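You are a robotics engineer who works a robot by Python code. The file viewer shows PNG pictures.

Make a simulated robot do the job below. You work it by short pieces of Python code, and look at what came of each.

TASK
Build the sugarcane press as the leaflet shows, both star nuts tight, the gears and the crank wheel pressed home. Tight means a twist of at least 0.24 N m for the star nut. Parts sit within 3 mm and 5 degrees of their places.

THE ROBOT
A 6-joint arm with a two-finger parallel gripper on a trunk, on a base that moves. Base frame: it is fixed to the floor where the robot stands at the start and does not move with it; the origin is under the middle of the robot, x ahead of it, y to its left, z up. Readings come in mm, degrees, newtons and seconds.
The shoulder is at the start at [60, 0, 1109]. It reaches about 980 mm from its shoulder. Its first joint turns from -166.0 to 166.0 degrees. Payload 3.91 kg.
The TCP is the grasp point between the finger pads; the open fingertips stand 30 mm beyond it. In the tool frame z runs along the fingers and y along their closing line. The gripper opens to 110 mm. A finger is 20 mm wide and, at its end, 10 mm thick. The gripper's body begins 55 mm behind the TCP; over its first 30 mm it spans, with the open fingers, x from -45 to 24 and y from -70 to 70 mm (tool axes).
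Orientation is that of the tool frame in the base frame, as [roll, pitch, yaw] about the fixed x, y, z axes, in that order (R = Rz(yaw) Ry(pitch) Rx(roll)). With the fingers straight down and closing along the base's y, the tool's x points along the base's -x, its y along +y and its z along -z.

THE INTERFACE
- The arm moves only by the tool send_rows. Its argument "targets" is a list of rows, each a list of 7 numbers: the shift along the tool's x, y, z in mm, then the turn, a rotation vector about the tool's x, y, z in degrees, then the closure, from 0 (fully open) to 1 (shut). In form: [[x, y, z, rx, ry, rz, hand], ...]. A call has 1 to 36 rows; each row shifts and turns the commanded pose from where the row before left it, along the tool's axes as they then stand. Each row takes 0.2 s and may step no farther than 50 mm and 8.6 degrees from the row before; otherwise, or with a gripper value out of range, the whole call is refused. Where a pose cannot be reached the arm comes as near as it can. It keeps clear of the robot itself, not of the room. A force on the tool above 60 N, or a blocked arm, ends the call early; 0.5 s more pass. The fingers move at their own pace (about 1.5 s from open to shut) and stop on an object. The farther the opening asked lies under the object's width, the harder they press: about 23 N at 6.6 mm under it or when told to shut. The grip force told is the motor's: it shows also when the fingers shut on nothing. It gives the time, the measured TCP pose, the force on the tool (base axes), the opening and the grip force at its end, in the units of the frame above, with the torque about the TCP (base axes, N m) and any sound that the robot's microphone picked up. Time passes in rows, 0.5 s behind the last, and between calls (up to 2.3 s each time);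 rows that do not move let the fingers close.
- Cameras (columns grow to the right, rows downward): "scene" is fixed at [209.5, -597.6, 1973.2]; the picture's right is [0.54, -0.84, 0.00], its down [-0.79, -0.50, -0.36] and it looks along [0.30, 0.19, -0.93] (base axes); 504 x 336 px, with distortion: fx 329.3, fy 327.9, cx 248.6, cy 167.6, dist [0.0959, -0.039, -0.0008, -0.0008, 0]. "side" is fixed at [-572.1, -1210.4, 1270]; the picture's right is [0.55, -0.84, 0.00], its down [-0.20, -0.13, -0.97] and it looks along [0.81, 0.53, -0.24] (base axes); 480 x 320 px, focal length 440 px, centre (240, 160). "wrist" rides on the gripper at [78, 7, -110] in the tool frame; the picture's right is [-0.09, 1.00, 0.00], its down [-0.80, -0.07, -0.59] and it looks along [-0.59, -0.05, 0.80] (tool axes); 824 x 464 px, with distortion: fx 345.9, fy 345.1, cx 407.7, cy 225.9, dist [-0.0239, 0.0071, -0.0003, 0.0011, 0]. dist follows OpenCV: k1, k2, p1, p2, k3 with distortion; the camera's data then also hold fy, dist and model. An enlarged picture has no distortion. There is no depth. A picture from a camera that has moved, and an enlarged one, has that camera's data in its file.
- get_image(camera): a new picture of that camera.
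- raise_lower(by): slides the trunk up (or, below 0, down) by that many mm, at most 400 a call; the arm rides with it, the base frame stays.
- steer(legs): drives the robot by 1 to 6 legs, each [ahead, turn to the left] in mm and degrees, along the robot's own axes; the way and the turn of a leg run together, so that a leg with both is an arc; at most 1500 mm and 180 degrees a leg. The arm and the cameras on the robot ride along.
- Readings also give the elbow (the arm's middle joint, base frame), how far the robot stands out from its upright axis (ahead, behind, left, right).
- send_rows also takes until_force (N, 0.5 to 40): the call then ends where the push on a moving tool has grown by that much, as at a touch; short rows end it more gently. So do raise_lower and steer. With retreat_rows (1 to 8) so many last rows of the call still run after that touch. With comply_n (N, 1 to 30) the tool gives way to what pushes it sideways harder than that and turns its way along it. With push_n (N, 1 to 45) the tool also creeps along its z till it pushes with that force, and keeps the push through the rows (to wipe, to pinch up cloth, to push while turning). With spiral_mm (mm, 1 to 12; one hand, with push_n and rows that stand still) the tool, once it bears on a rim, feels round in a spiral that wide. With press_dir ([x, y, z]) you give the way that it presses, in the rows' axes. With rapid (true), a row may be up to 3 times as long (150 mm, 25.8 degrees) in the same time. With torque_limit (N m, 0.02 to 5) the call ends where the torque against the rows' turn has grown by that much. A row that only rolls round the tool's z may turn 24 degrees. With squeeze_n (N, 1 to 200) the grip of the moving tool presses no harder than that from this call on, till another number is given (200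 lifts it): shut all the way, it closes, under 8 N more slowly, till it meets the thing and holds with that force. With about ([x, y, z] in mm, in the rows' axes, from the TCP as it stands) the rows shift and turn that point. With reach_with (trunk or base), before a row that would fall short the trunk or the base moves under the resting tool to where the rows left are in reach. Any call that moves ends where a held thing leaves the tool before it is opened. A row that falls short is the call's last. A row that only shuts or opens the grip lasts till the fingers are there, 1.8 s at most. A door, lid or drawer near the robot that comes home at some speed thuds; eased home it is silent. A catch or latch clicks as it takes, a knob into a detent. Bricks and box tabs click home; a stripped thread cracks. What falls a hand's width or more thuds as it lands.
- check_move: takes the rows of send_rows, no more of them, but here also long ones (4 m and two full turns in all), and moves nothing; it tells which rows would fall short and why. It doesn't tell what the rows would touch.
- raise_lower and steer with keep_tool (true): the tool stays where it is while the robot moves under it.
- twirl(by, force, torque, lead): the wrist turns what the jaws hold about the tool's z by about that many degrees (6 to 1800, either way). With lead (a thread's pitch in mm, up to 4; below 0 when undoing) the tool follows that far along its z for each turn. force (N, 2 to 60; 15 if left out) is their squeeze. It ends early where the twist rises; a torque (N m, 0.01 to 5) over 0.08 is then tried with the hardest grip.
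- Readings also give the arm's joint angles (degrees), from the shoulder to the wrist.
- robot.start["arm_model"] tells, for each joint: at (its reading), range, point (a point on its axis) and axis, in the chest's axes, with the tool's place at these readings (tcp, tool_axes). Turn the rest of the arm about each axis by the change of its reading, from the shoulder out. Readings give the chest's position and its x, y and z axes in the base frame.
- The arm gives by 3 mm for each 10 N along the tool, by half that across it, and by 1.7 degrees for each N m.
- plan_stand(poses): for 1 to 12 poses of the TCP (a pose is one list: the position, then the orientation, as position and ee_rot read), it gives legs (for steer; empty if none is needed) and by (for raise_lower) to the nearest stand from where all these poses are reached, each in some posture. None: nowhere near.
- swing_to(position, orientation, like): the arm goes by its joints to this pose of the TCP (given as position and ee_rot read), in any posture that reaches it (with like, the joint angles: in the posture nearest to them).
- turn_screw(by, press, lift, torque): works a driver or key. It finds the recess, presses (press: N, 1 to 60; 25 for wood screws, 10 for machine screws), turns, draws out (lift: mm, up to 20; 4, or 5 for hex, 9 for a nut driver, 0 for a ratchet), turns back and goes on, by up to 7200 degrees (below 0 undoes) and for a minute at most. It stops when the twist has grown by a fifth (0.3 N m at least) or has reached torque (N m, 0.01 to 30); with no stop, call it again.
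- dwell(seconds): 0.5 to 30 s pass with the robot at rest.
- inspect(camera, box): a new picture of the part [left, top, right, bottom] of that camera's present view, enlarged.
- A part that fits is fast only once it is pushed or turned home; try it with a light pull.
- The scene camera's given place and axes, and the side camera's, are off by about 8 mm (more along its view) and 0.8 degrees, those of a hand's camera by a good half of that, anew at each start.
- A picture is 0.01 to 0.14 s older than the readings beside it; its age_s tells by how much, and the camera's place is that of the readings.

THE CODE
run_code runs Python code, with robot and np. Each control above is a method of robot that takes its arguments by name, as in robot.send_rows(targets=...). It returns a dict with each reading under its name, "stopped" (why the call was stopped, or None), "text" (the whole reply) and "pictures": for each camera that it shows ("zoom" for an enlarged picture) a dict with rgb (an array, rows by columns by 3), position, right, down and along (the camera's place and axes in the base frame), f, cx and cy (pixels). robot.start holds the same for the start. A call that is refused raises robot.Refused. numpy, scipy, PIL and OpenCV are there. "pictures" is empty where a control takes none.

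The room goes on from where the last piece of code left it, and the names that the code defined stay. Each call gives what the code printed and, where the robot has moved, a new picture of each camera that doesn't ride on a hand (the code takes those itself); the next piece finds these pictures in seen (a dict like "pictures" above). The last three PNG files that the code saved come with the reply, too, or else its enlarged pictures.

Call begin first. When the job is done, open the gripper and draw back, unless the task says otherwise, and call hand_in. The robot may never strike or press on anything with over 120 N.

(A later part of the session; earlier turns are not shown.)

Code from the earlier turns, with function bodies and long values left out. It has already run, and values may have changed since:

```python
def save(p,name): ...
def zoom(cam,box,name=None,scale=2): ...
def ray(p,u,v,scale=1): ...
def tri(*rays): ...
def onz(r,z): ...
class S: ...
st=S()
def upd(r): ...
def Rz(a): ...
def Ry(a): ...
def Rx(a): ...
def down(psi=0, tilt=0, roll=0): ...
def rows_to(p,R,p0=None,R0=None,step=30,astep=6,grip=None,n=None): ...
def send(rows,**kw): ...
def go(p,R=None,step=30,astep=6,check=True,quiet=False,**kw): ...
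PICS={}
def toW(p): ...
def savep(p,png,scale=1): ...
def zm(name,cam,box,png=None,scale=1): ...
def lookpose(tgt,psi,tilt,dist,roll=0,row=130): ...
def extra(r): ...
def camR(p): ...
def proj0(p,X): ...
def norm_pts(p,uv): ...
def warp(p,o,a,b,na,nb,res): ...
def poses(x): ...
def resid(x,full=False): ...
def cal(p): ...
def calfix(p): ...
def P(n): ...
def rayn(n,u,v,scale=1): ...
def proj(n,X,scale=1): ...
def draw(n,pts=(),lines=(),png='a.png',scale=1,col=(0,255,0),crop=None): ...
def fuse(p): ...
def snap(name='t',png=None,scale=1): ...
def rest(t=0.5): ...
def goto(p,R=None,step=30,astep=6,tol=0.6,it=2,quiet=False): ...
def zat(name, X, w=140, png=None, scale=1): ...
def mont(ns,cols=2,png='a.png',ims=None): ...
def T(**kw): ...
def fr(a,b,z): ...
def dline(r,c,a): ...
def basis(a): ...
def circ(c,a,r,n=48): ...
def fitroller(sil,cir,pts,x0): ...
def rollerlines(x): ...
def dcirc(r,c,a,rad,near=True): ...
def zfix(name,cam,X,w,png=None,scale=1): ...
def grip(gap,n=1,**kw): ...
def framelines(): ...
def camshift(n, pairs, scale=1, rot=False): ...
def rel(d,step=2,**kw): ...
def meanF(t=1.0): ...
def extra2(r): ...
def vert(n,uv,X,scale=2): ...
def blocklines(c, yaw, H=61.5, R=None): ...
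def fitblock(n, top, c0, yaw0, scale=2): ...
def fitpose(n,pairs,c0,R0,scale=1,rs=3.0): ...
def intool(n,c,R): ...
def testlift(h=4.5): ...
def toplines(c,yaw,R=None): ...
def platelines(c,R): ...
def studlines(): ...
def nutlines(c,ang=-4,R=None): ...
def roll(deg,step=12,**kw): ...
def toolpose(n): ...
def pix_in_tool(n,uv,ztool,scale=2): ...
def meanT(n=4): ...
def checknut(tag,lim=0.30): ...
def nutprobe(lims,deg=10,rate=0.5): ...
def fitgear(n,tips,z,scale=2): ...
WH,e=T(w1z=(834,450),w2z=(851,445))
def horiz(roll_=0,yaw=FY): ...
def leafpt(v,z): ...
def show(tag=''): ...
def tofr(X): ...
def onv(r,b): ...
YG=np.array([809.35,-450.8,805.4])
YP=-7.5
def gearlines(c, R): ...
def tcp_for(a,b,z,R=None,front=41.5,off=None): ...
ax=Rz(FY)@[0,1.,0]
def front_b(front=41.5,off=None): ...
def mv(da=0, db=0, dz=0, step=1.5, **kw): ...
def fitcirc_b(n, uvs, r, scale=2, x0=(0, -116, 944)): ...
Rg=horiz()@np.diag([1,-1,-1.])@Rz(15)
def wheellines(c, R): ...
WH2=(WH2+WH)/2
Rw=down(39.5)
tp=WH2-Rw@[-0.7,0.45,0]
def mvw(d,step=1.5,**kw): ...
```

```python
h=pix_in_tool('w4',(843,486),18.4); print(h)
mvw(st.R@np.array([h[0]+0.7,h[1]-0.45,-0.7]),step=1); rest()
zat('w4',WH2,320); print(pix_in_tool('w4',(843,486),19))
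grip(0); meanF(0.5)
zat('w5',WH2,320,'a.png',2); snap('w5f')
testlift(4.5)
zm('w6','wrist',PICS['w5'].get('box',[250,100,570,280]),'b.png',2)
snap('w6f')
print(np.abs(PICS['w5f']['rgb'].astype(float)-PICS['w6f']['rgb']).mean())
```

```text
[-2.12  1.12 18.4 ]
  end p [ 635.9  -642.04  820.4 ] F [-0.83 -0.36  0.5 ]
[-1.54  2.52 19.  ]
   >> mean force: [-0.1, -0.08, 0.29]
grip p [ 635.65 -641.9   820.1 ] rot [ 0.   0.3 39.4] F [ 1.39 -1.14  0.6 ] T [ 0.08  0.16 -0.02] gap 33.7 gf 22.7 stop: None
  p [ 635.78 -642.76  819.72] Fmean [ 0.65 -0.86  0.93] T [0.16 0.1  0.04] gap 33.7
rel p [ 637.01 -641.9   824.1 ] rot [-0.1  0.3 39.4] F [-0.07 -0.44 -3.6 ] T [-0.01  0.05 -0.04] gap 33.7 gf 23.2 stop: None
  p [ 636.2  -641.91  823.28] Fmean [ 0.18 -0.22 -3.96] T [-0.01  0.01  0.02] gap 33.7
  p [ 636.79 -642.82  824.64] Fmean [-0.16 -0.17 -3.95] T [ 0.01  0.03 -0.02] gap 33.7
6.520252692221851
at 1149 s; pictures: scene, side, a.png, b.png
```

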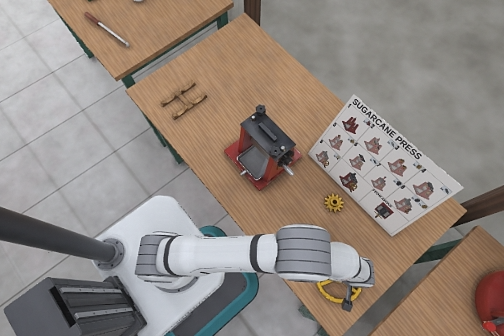

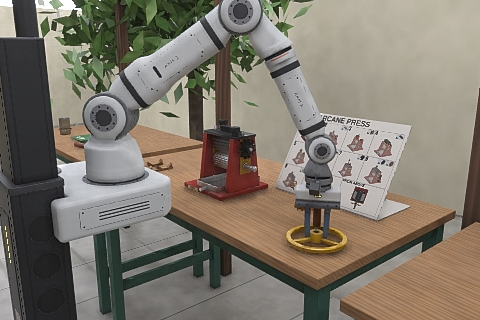

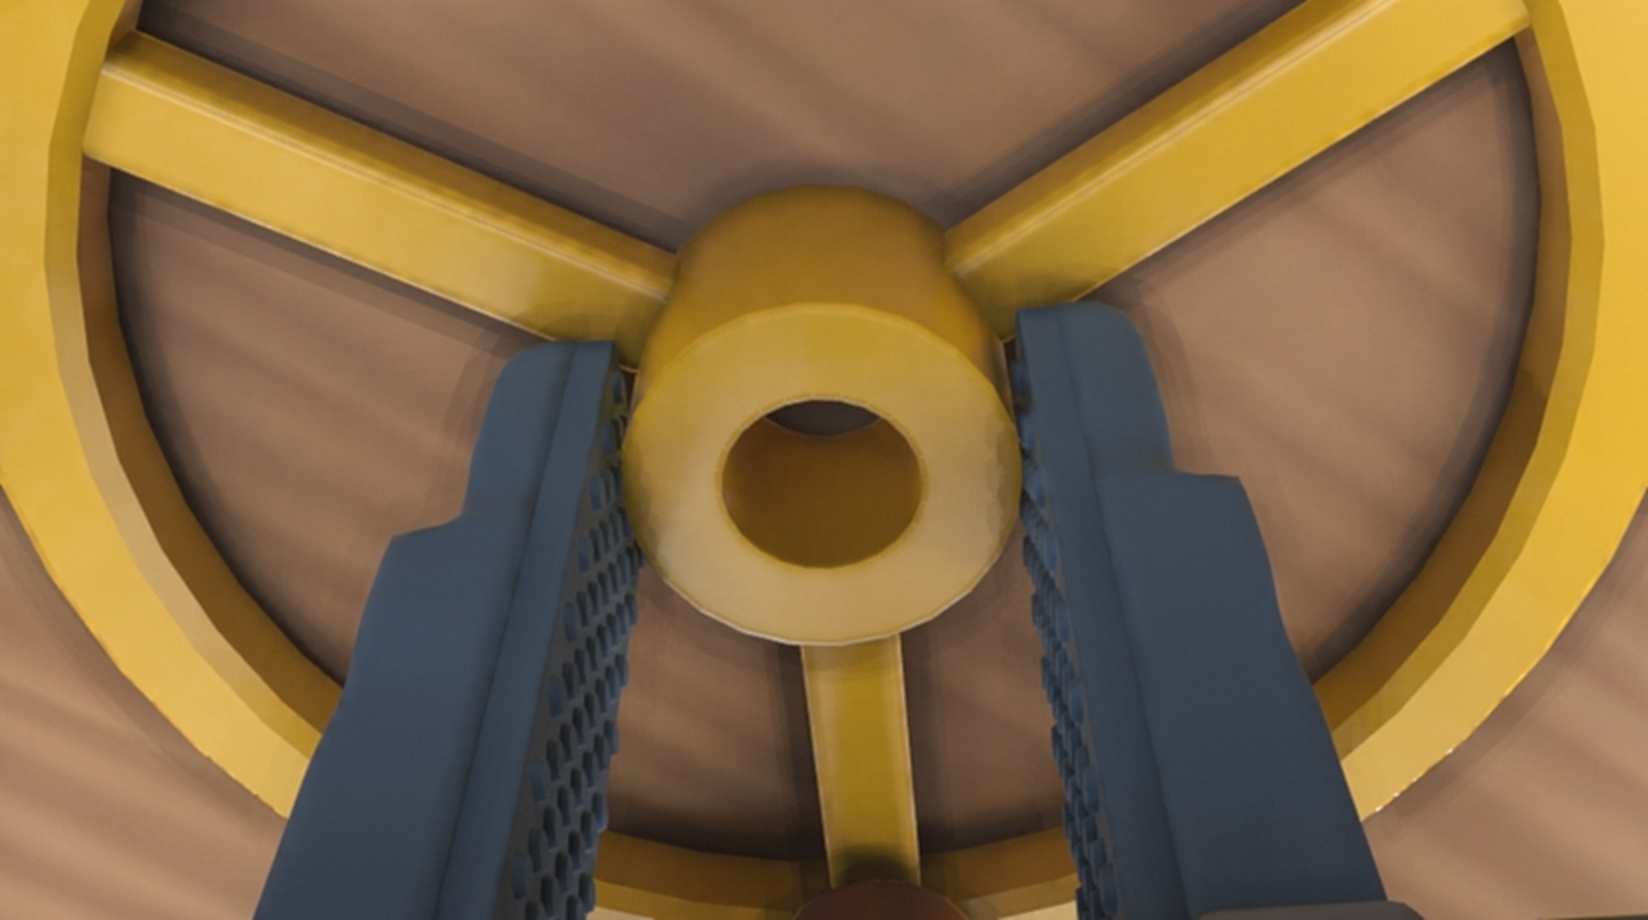

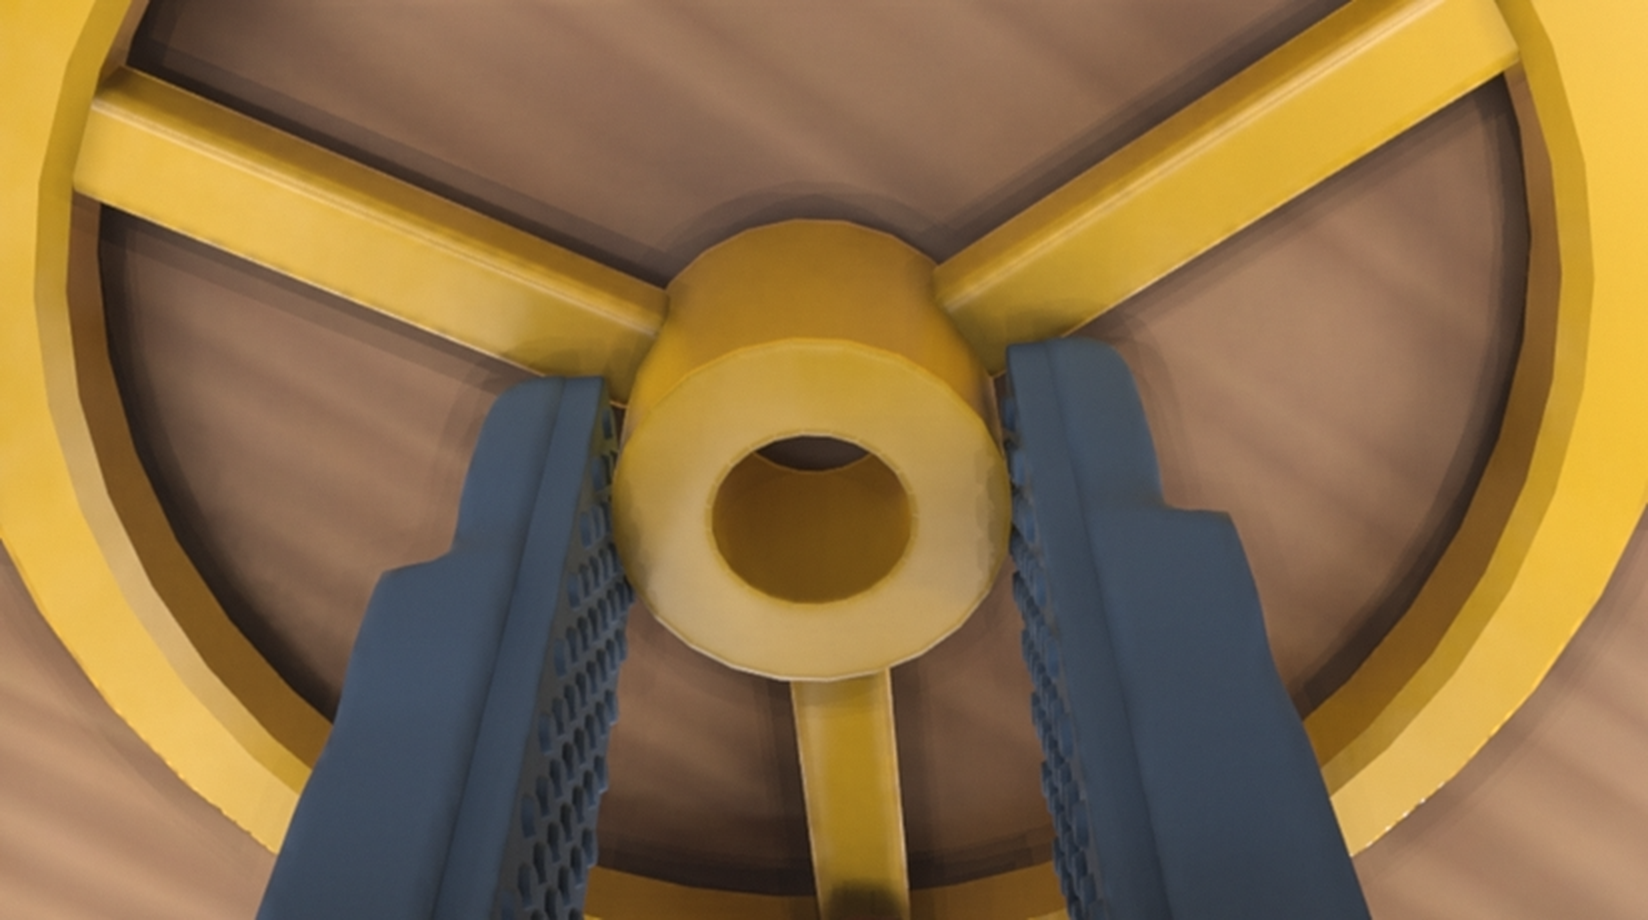

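```python
go([636,-643,828],down(39.5),step=3)
goto([636,-643,828],down(-50),astep=4)
meanF(0.5)
zm('w7','wrist',[250,100,570,280],'a.png',2)
r=mvw([0,0,-12],step=0.8,until_force=4.5); meanF(0.5)
```

```text
go p [ 635.63 -642.53  828.7 ] rot [-0.1  0.3 39.4] F [-0.29 -0.09 -4.8 ] T [-0.01  0.02  0.  ] gap 33.7 gf 23.4 stop: None
at p [ 635.97 -642.65  827.77] rot [ -0.03  -0.06 -50.15] F [ 0.15  0.88 -4.7 ] T [ 0.02  0.01 -0.03] gap 33.7 gf 22.7 stop: None
  p [ 635.97 -642.64  827.77] Fmean [-0.14  0.05 -4.31] T [0.   0.   0.01] gap 33.7
   >> stopped in row 14: the force on the tool changed by as much as was asked; the commanded pose now lies on the row's line, as far along as the tool got
  STOP stopped in row 14: the force on the tool changed by as much 
  end p [ 636.68 -643.57  821.3 ] F [ 0.84 -0.37 -3.4 ]
  p [ 636.68 -643.42  820.03] Fmean [-0.19 -0.08 -4.2 ] T [0.01 0.02 0.01] gap 33.7
at 1162 s; pictures: scene, side, a.png
```

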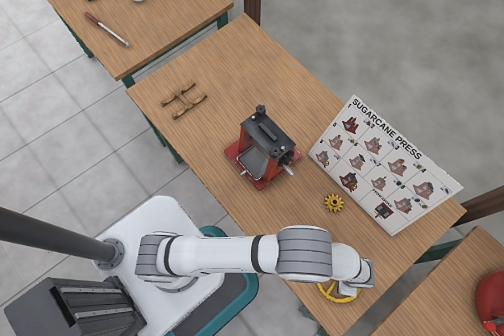

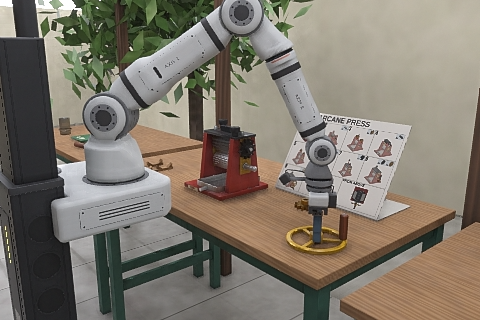

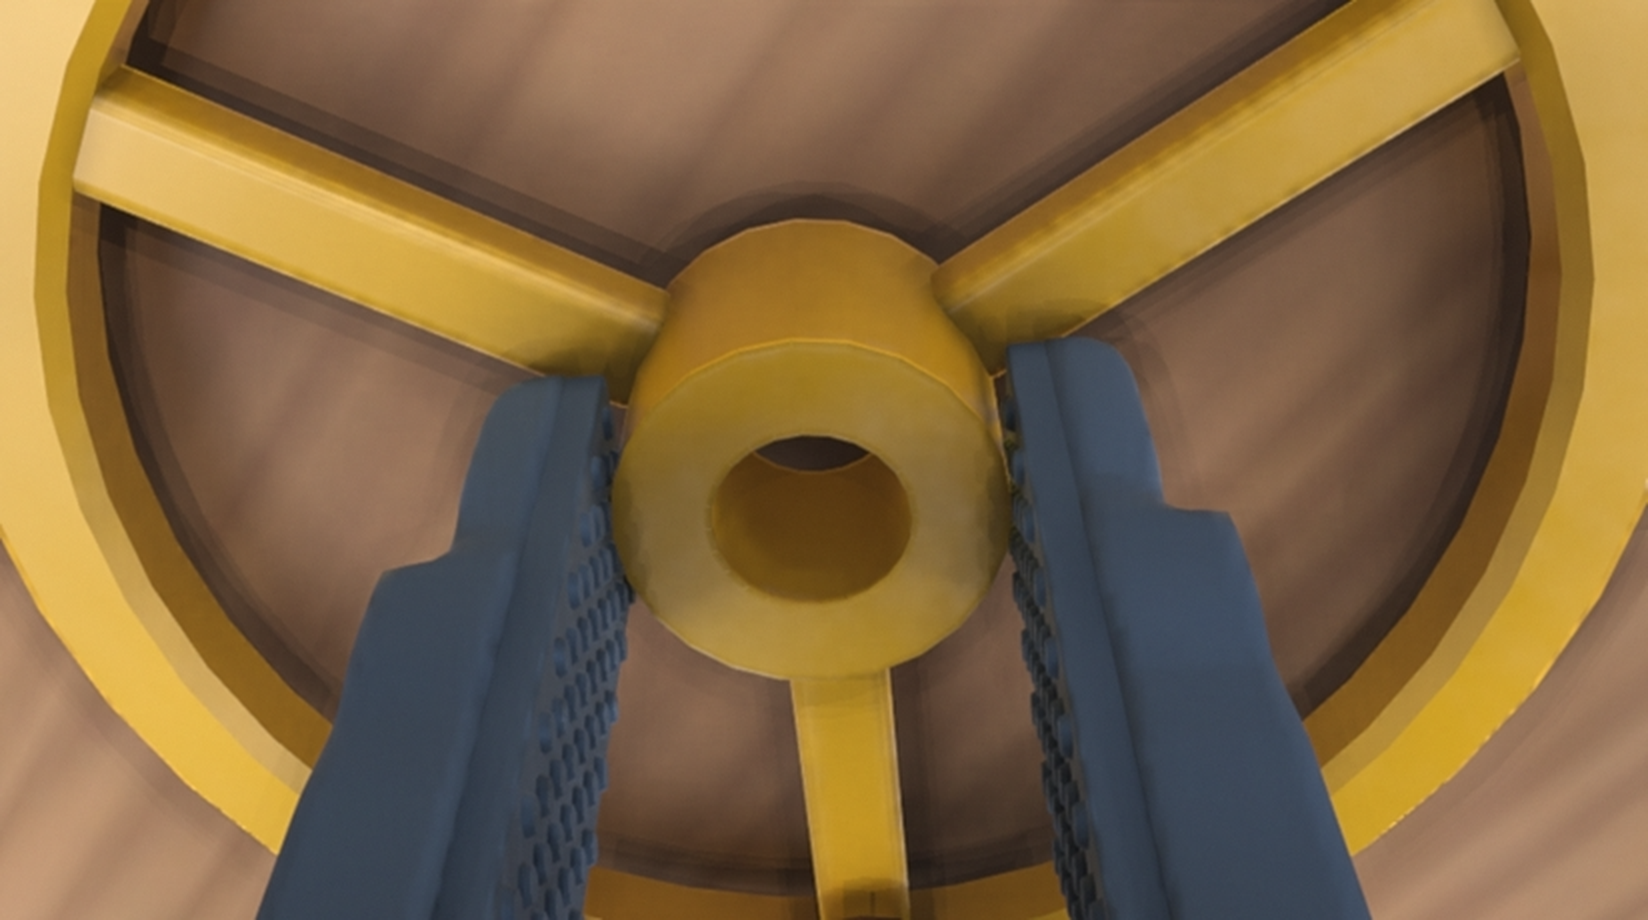

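```python
for k in range(4):
    mvw([0,0,-0.8],step=0.8); F=meanF(0.5)
    if F[2]>-1: break
WP=(st.p.copy(),st.R.copy())
grip(50); 
go(st.p+[0,0,25],step=8); rest()
zm('w8','wrist',[250,60,570,240],'a.png',2)
go([636,-643,930],step=25)
goto([740,-520,960],down(-97.5),step=25,astep=6)
snap('y0','b.png',2)
```

```text
end p [ 636.4  -643.34  821.1 ] F [-0.73  1.03 -1.8 ]
  p [ 636.49 -643.1   819.77] Fmean [-0.56  0.56 -2.33] T [-0.09  0.16 -0.05] gap 33.7
  end p [ 636.62 -643.38  821.1 ] F [-1.24  0.98  0.5 ]
  p [ 636.57 -643.13  819.72] Fmean [-0.54  0.44  0.38] T [-0.23  0.23 -0.04] gap 33.7
   >> mean force: [-0.2, -0.04, -0.46]
grip p [ 636.44 -643.12  820.1 ] rot [ -0.1  -0.1 -50.1] F [0.1  0.03 0.8 ] T [ 0.02 -0.02  0.03] gap 49.8 gf 0.2 stop: None
go p [ 636.02 -643.46  842.2 ] rot [ -0.1  -0.1 -50.1] F [-0.52 -0.37 -0.3 ] T [0.   0.02 0.01] gap 49.8 gf 0.0 stop: None
go p [ 638.27 -644.66  930.7 ] rot [ -0.1  -0.1 -50.1] F [-0.09  0.29  0.  ] T [ 0.   -0.04  0.04] gap 49.8 gf 0.0 stop: None
at p [ 739.99 -519.4   960.31] rot [  0.19   0.34 -97.48] F [-0.92 -0.07  0.6 ] T [ 0.02 -0.01  0.01] gap 49.8 gf 0.0 stop: None
at 1173 s; pictures: scene, side, a.png, b.png
```

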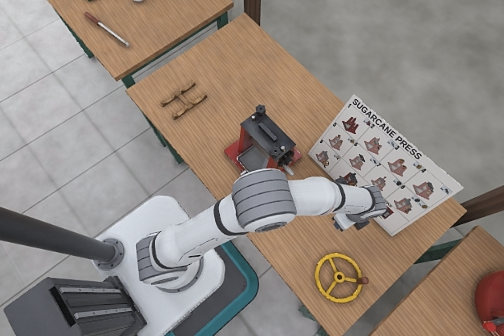

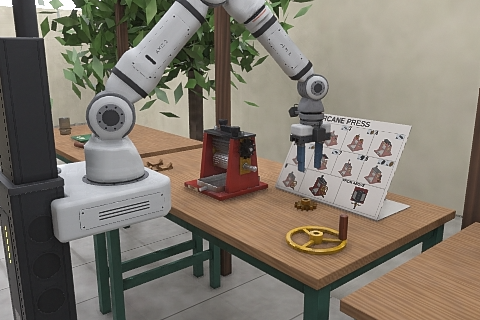

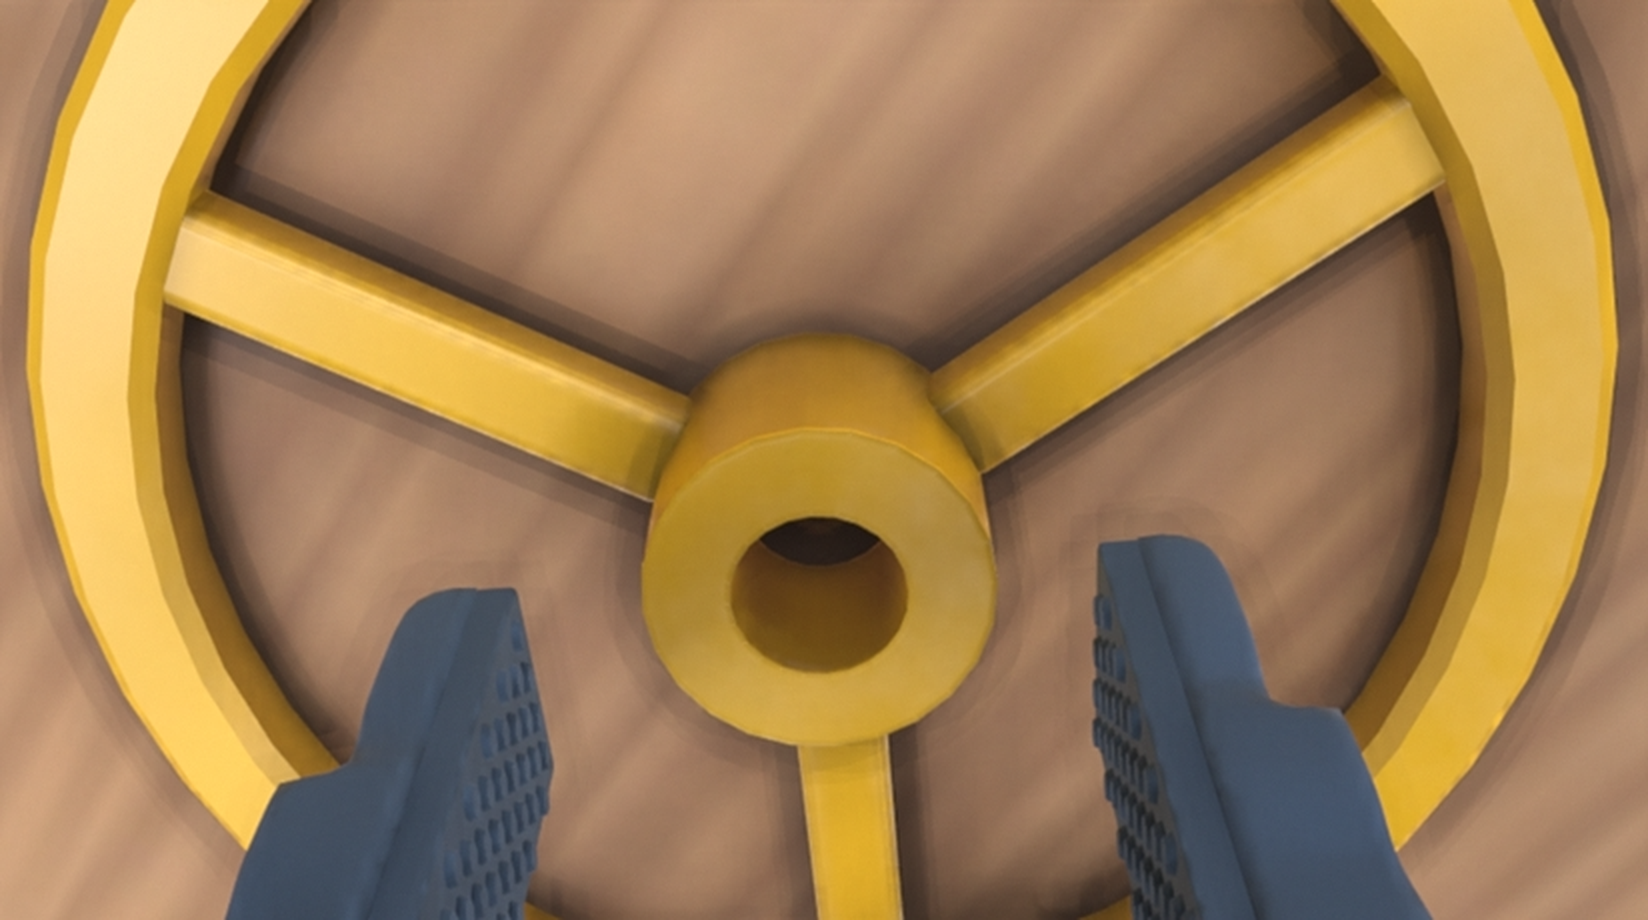

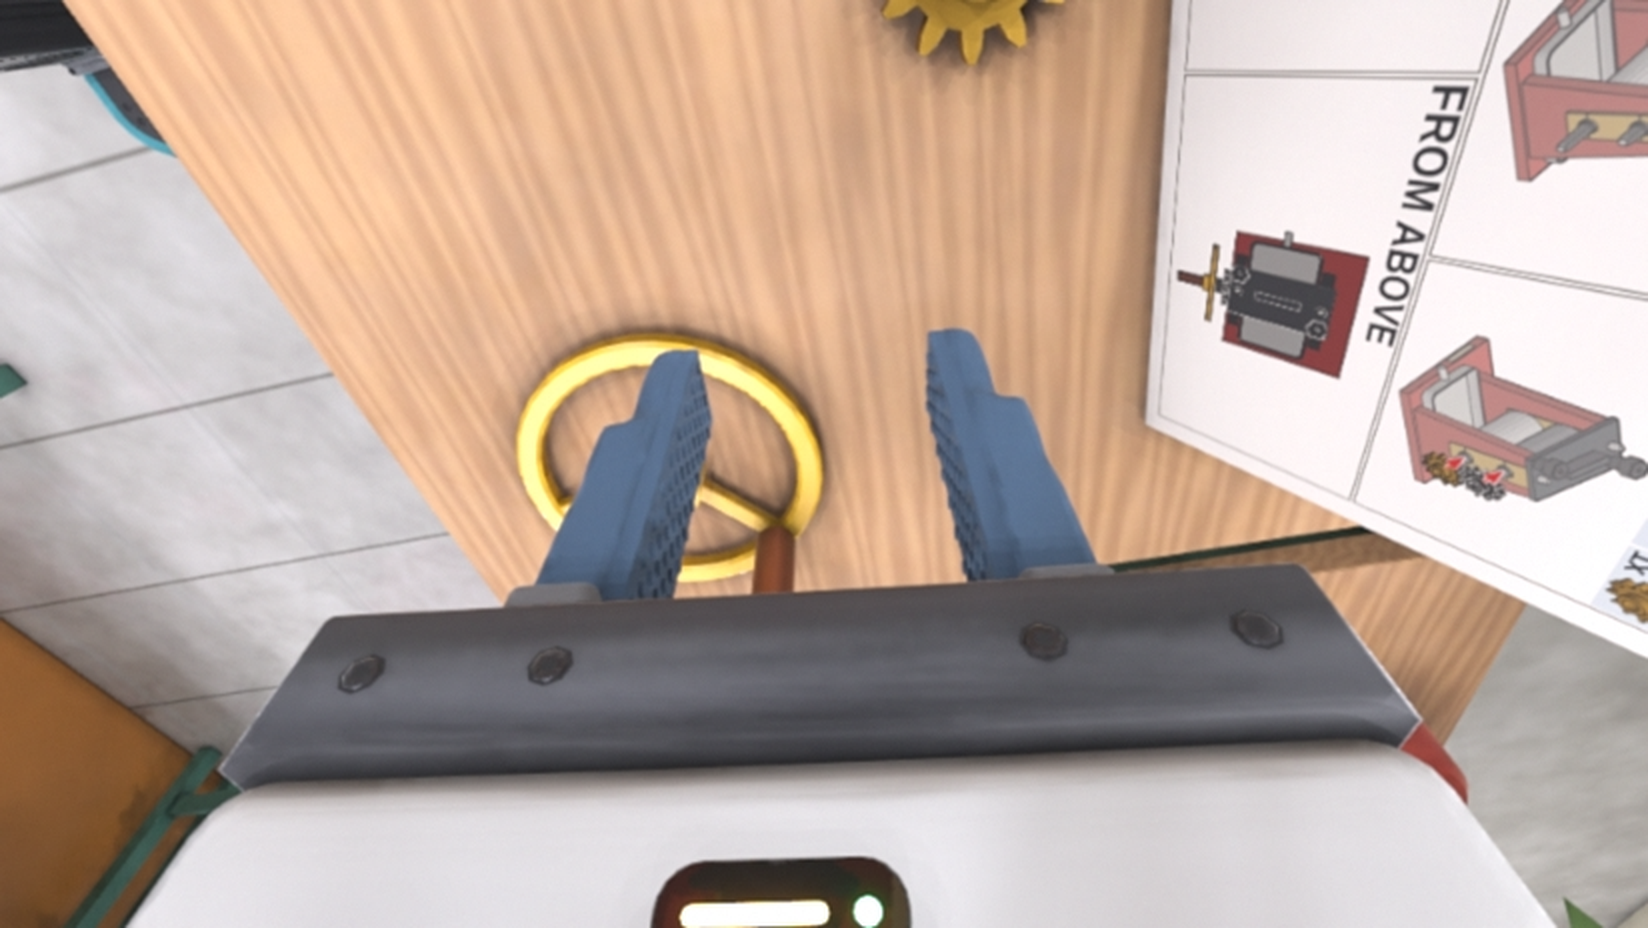

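```python
Ry_=down(-97.5)
tp=YG-Ry_@[-0.7,0.45,0]
goto([tp[0],tp[1],900],Ry_,step=20)
goto([tp[0],tp[1],850],Ry_,step=15)
zat('y1',YG-[0,0,8],260); draw('y1',lines=gearlines(YG,Rz(YP)),scale=2,png='a.png')
```

```text
at p [ 809.98 -450.43  898.93] rot [  0.04  -0.24 -97.46] F [ 0.1   0.03 -0.1 ] T [-0.04 -0.02  0.01] gap 49.8 gf 0.0 stop: None
at p [ 810.6  -450.75  850.07] rot [ -0.14   0.48 -97.5 ] F [-0.27 -0.5  -0.4 ] T [ 0.02 -0.02  0.03] gap 49.8 gf 0.1 stop: None
at 1180 s; pictures: scene, side, a.png
```

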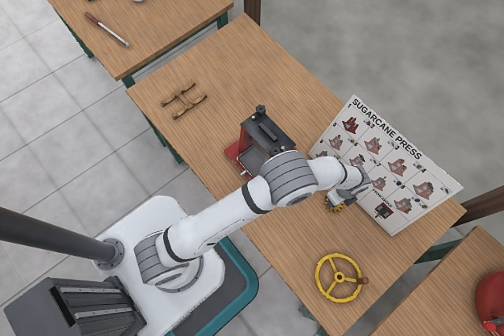

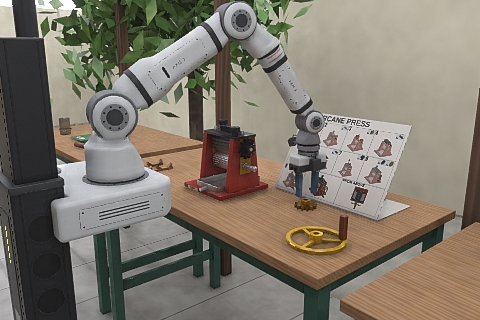

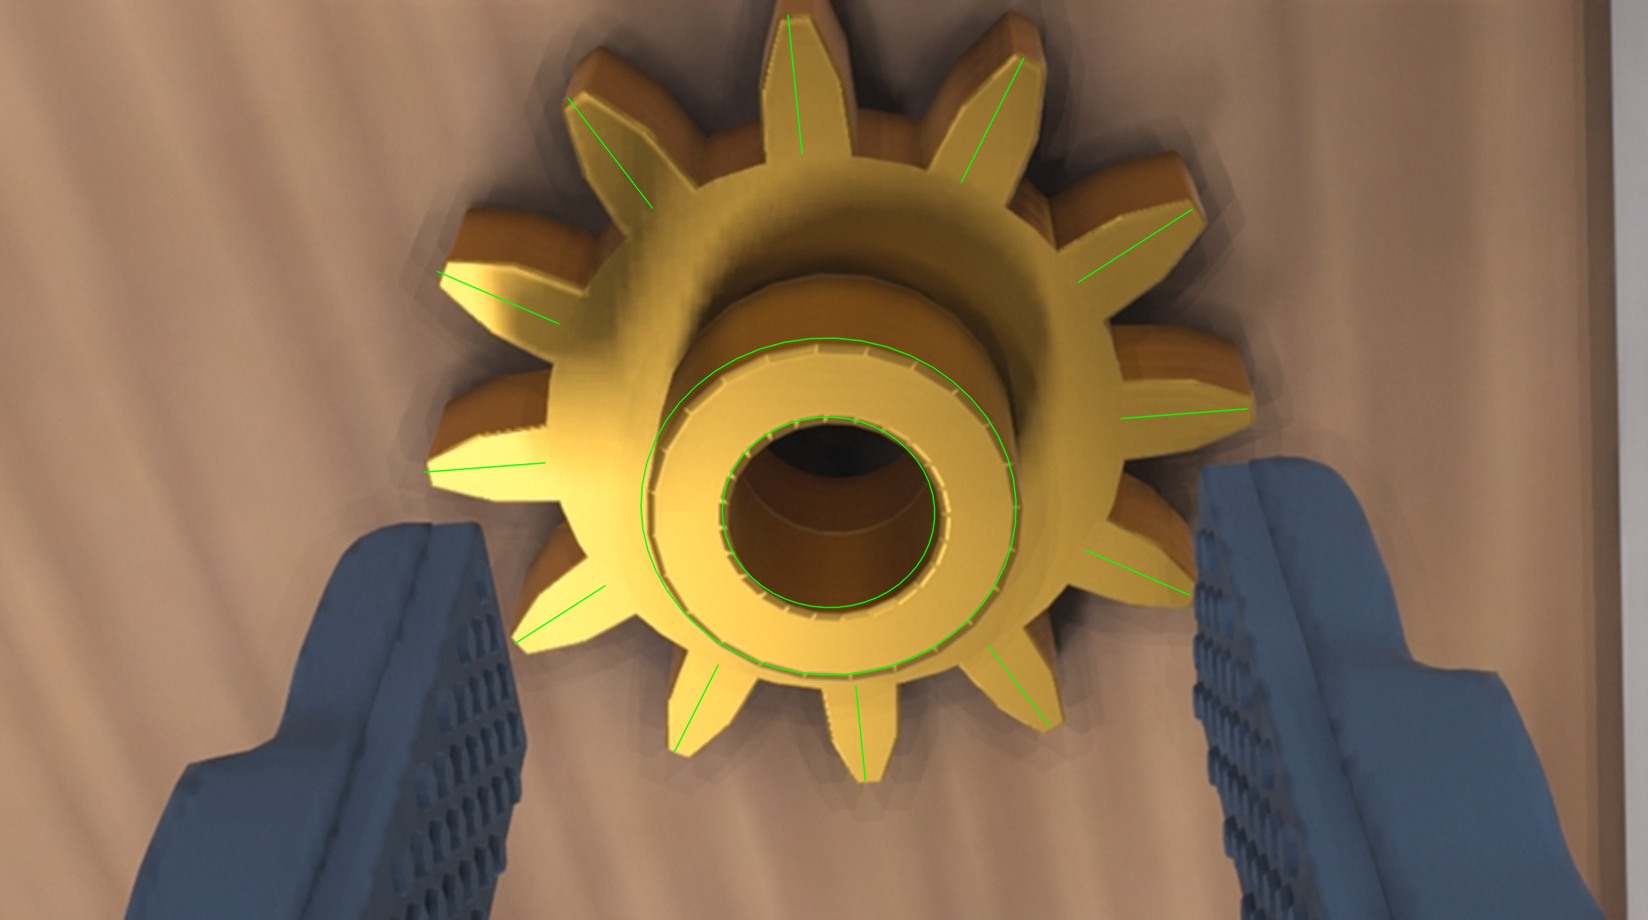

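```python
YG2=onz(rayn('y1',834,518,2),805.4); print(YG2)
tp=YG2-Ry_@[-0.7,0.45,0]
grip(46)
goto([tp[0],tp[1],830],Ry_,step=8)
r=mvw([0,0,-13],step=0.9,until_force=3); meanF(0.5)
zm('y2','wrist',[250,100,570,280],'a.png',2)
```

```text
[ 809.75 -451.2   805.4 ]
   >> mean force: [-0.21, 0.18, 0.19]
grip p [ 810.21 -450.82  850.7 ] rot [ -0.2   0.5 -97.5] F [-0.9  -0.48  0.4 ] T [ 0.01  0.   -0.04] gap 45.8 gf 0.1 stop: None
at p [ 810.93 -450.49  830.45] rot [ -0.14  -0.27 -97.55] F [0.79 0.14 0.1 ] T [-0.02 -0.05 -0.04] gap 45.8 gf 0.0 stop: None
   >> stopped in row 12: the force on the tool changed by as much as was asked; the commanded pose now lies on the row's line, as far along as the tool got
  STOP stopped in row 12: the force on the tool changed by as much 
  end p [ 810.5  -450.73  822.3 ] F [-0.15 -0.88  1.  ]
  p [ 811.12 -450.43  821.52] Fmean [-0.64 -0.24  0.64] T [ 0.04 -0.04  0.01] gap 45.7
at 1188 s; pictures: scene, side, a.png
```

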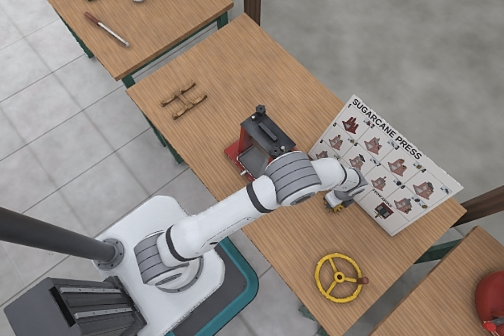

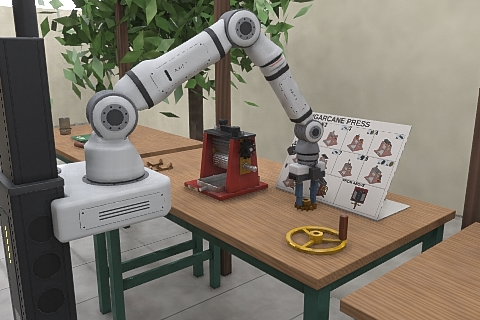

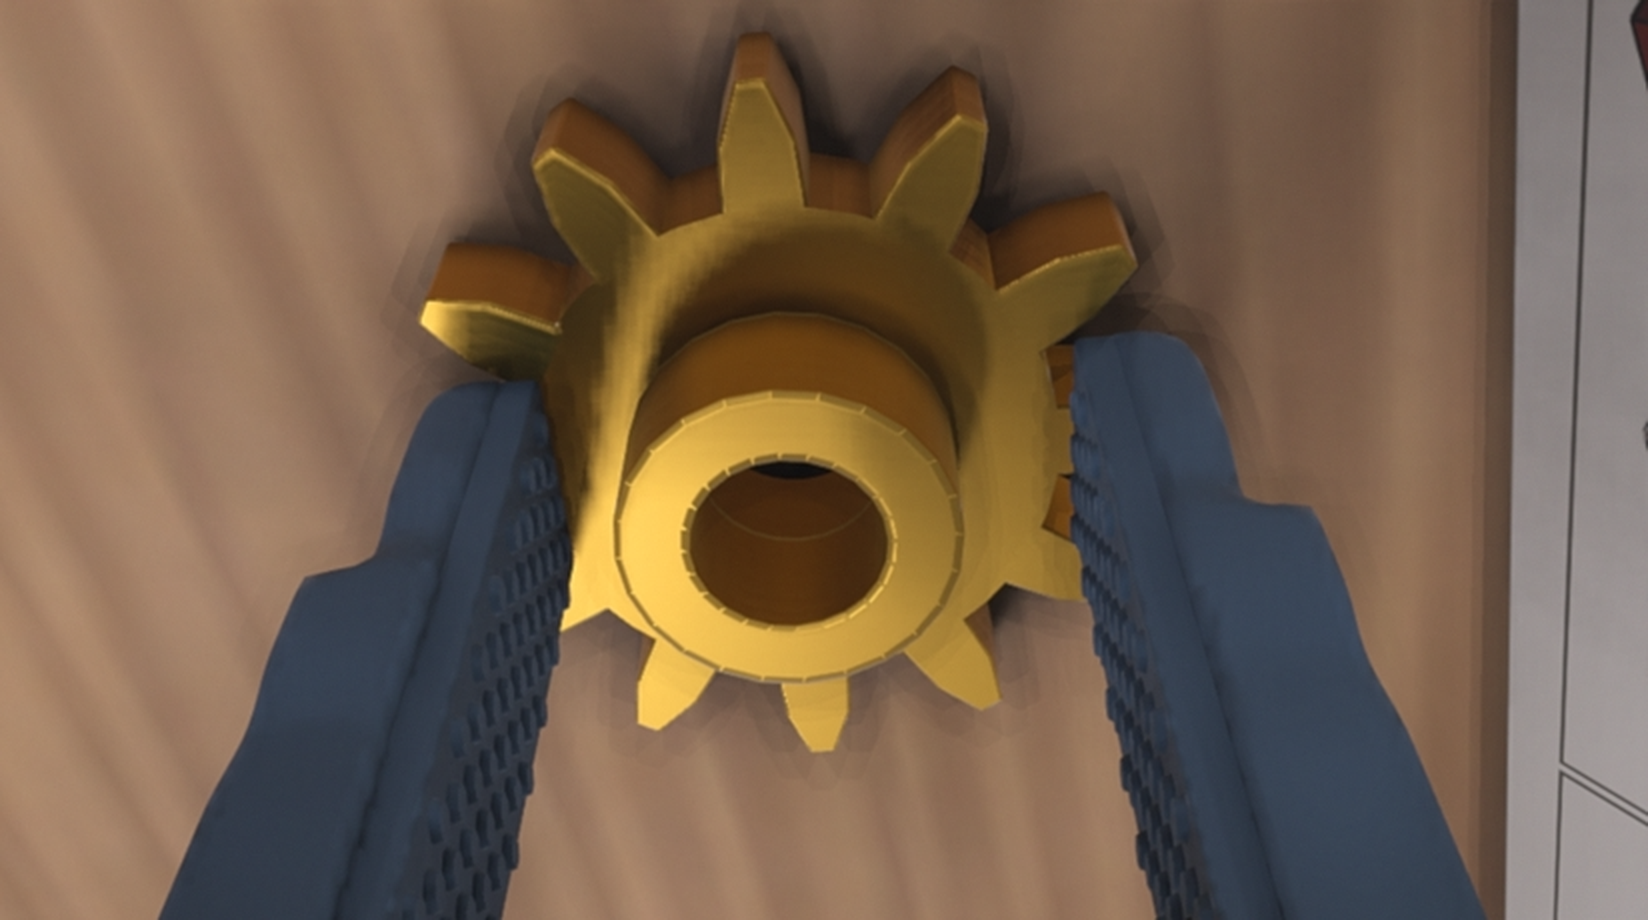

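```python
h=pix_in_tool('y2',(790,541),16.3); print(h)
mvw([0,0,0.8],step=1)
mvw(st.R@np.array([h[0]+0.7,h[1]-0.45,0]),step=1); mvw([0,0,-0.4]); rest()
grip(0); meanF(0.5)
zm('y3','wrist',[250,100,570,280],'a.png',2)
testlift(4.5)
zm('y4','wrist',[250,100,570,280],'b.png',2)
```

```text
[-1.44 -1.64 16.3 ]
  end p [ 809.85 -451.03  822.1 ] F [0.02 0.63 0.3 ]
  end p [ 807.97 -450.35  823.4 ] F [ 0.53 -0.36  0.9 ]
  end p [ 808.07 -450.32  823.2 ] F [-0.35 -1.26  0.4 ]
   >> mean force: [0.02, 0.46, 0.26]
grip p [ 807.85 -451.64  822.4 ] rot [ -0.2  -0.3 -97.4] F [0.35 1.26 0.1 ] T [ 0.06 -0.08  0.01] gap 29.5 gf 23.0 stop: None
  p [ 807.87 -452.16  821.51] Fmean [0.09 1.17 0.84] T [ 0.03  0.01 -0.04] gap 29.5
rel p [ 808.02 -450.86  825.8 ] rot [ -0.3  -0.3 -97.4] F [-0.02 -0.95 -2.9 ] T [0.04 0.02 0.  ] gap 29.5 gf 22.7 stop: None
  p [ 807.84 -451.06  825.92] Fmean [ 0.03 -0.25 -1.89] T [-0.02 -0.02  0.  ] gap 29.5
  p [ 808.27 -450.64  826.38] Fmean [-0.19 -0.18 -2.3 ] T [ 0.02  0.01 -0.02] gap 29.5
at 1197 s; pictures: scene, side, a.png, b.png
```

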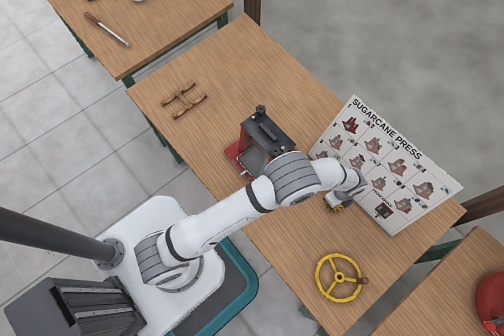

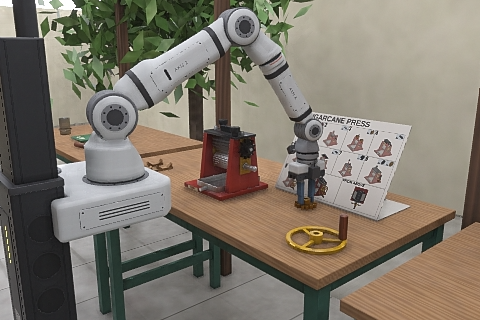

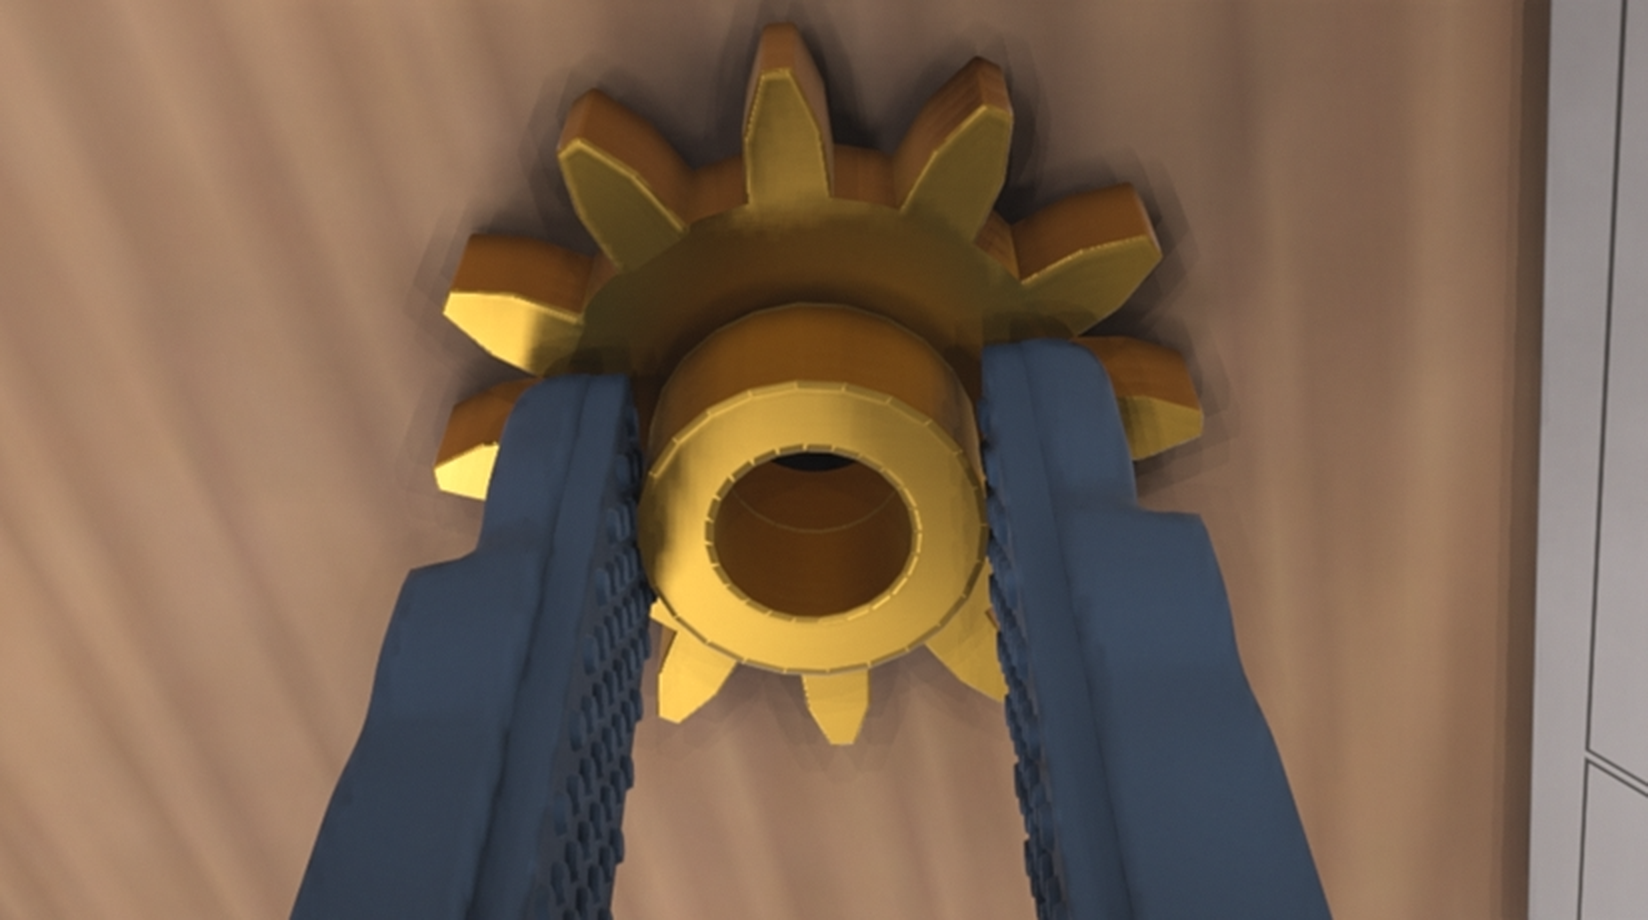

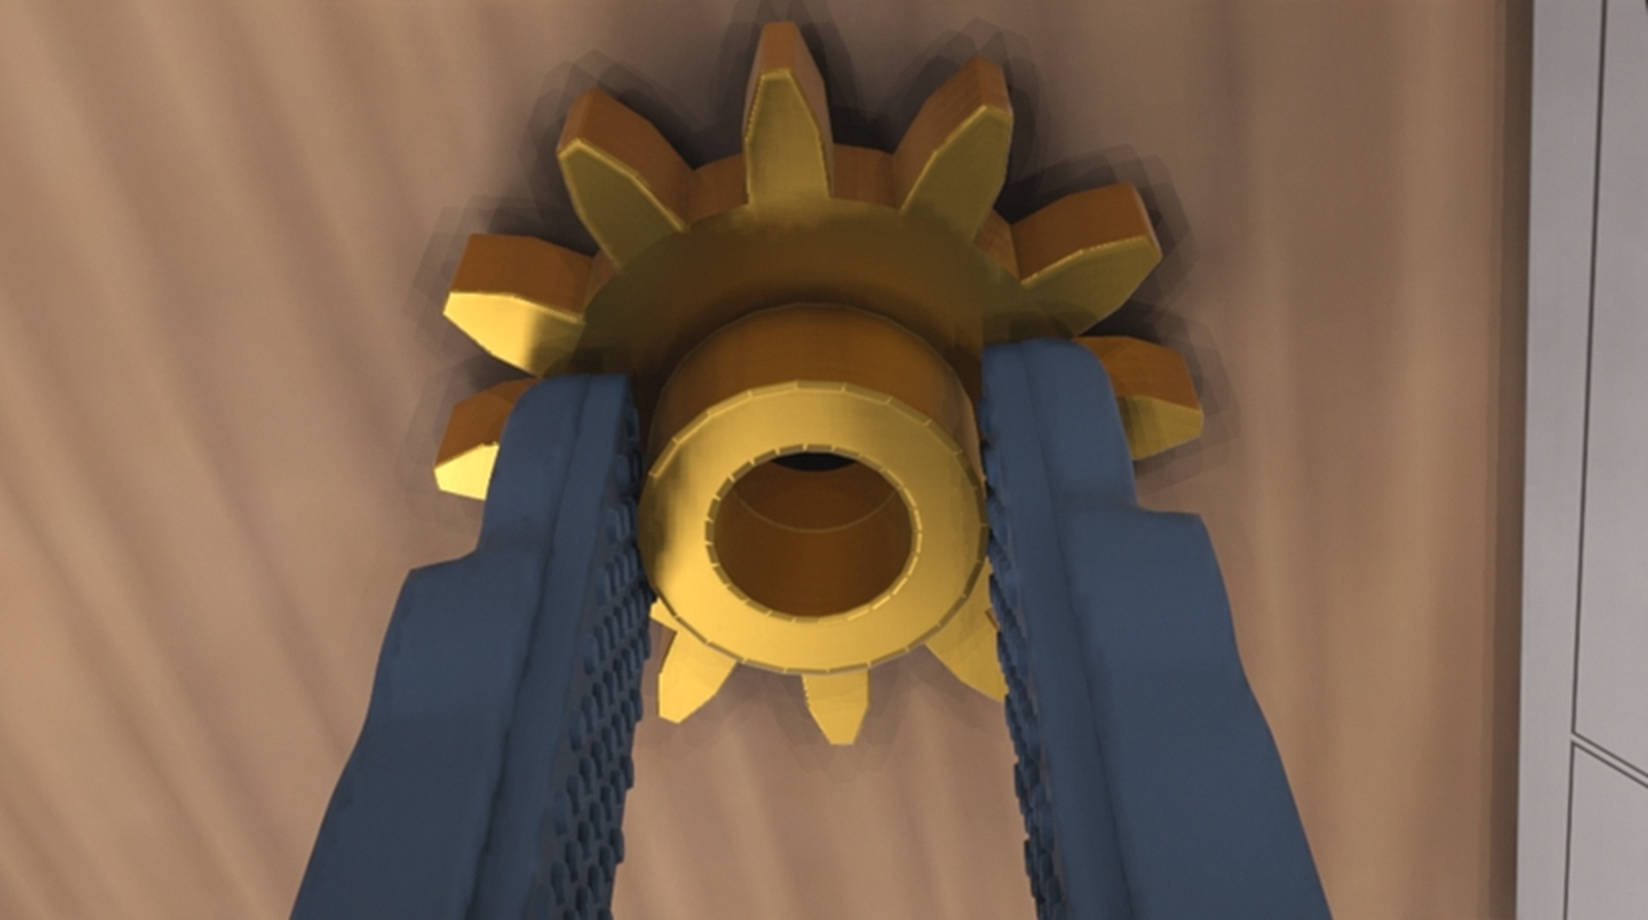

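```python
GO=pix_in_tool('y4',(813,533),16.3); print(GO); GO[2]=0
for uv in [(778,71),(568,147),(1001,110),(448,302),(1156,248),(1202,420),(436,478),(844,744)]:
    q=pix_in_tool('y4',uv,29.8); print(q, np.degrees(np.arctan2(q[1]-GO[1],q[0]-GO[0])).round(1))
go([803,-451,900],step=15); go([738,-430,1020],down(-90),step=25)
go([738,-400,1000],horiz(),step=25,astep=4); rest()
goto(tcp_for(-0.2,-175,935),horiz(),step=20)
zfix('s1','side',np.array([700,-520,870.]),200,'b.png',2)
zm('y5','wrist',[250,100,570,280],'a.png',2)
print(st.last['joint angles'])
```

```text
[-0.79  0.41 16.3 ]
[34.57  0.63 29.8 ] 0.4
[ 29.81 -17.2   29.8 ] -29.9
[29.87 18.33 29.8 ] 30.3
[ 16.97 -29.99  29.8 ] -59.7
[16.78 31.18 29.8 ] 60.3
[-0.34 35.82 29.8 ] 89.3
[ -0.51 -34.89  29.8 ] -89.6
[-35.84   0.47  29.8 ] 179.9
go p [ 801.28 -451.04  901.3 ] rot [ -0.1  -0.3 -97.4] F [-0.29 -0.09 -1.4 ] T [ 0.   -0.04  0.01] gap 29.5 gf 23.4 stop: None
go p [ 739.05 -431.16 1018.9 ] rot [  0.    0.  -90.5] F [-0.18  0.57 -1.9 ] T [ 0.04  0.   -0.02] gap 29.5 gf 22.2 stop: None
go p [ 738.68 -399.49 1000.6 ] rot [ 0.24 -0.32 -0.1 ] F [-0.62  0.33 -2.1 ] T [-0.09  0.    0.  ] gap 29.5 gf 23.1 stop: None
at p [ 737.74 -366.77  935.52] rot [0.19 0.25 0.11] F [-1.32  0.22 -1.5 ] T [-0.05 -0.01  0.01] gap 29.5 gf 23.0 stop: None
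[30.3, 62.8, 0.0, 93.2, 61.2, 102.3, 21.1]
at 1209 s; pictures: scene, side, b.png, a.png
```

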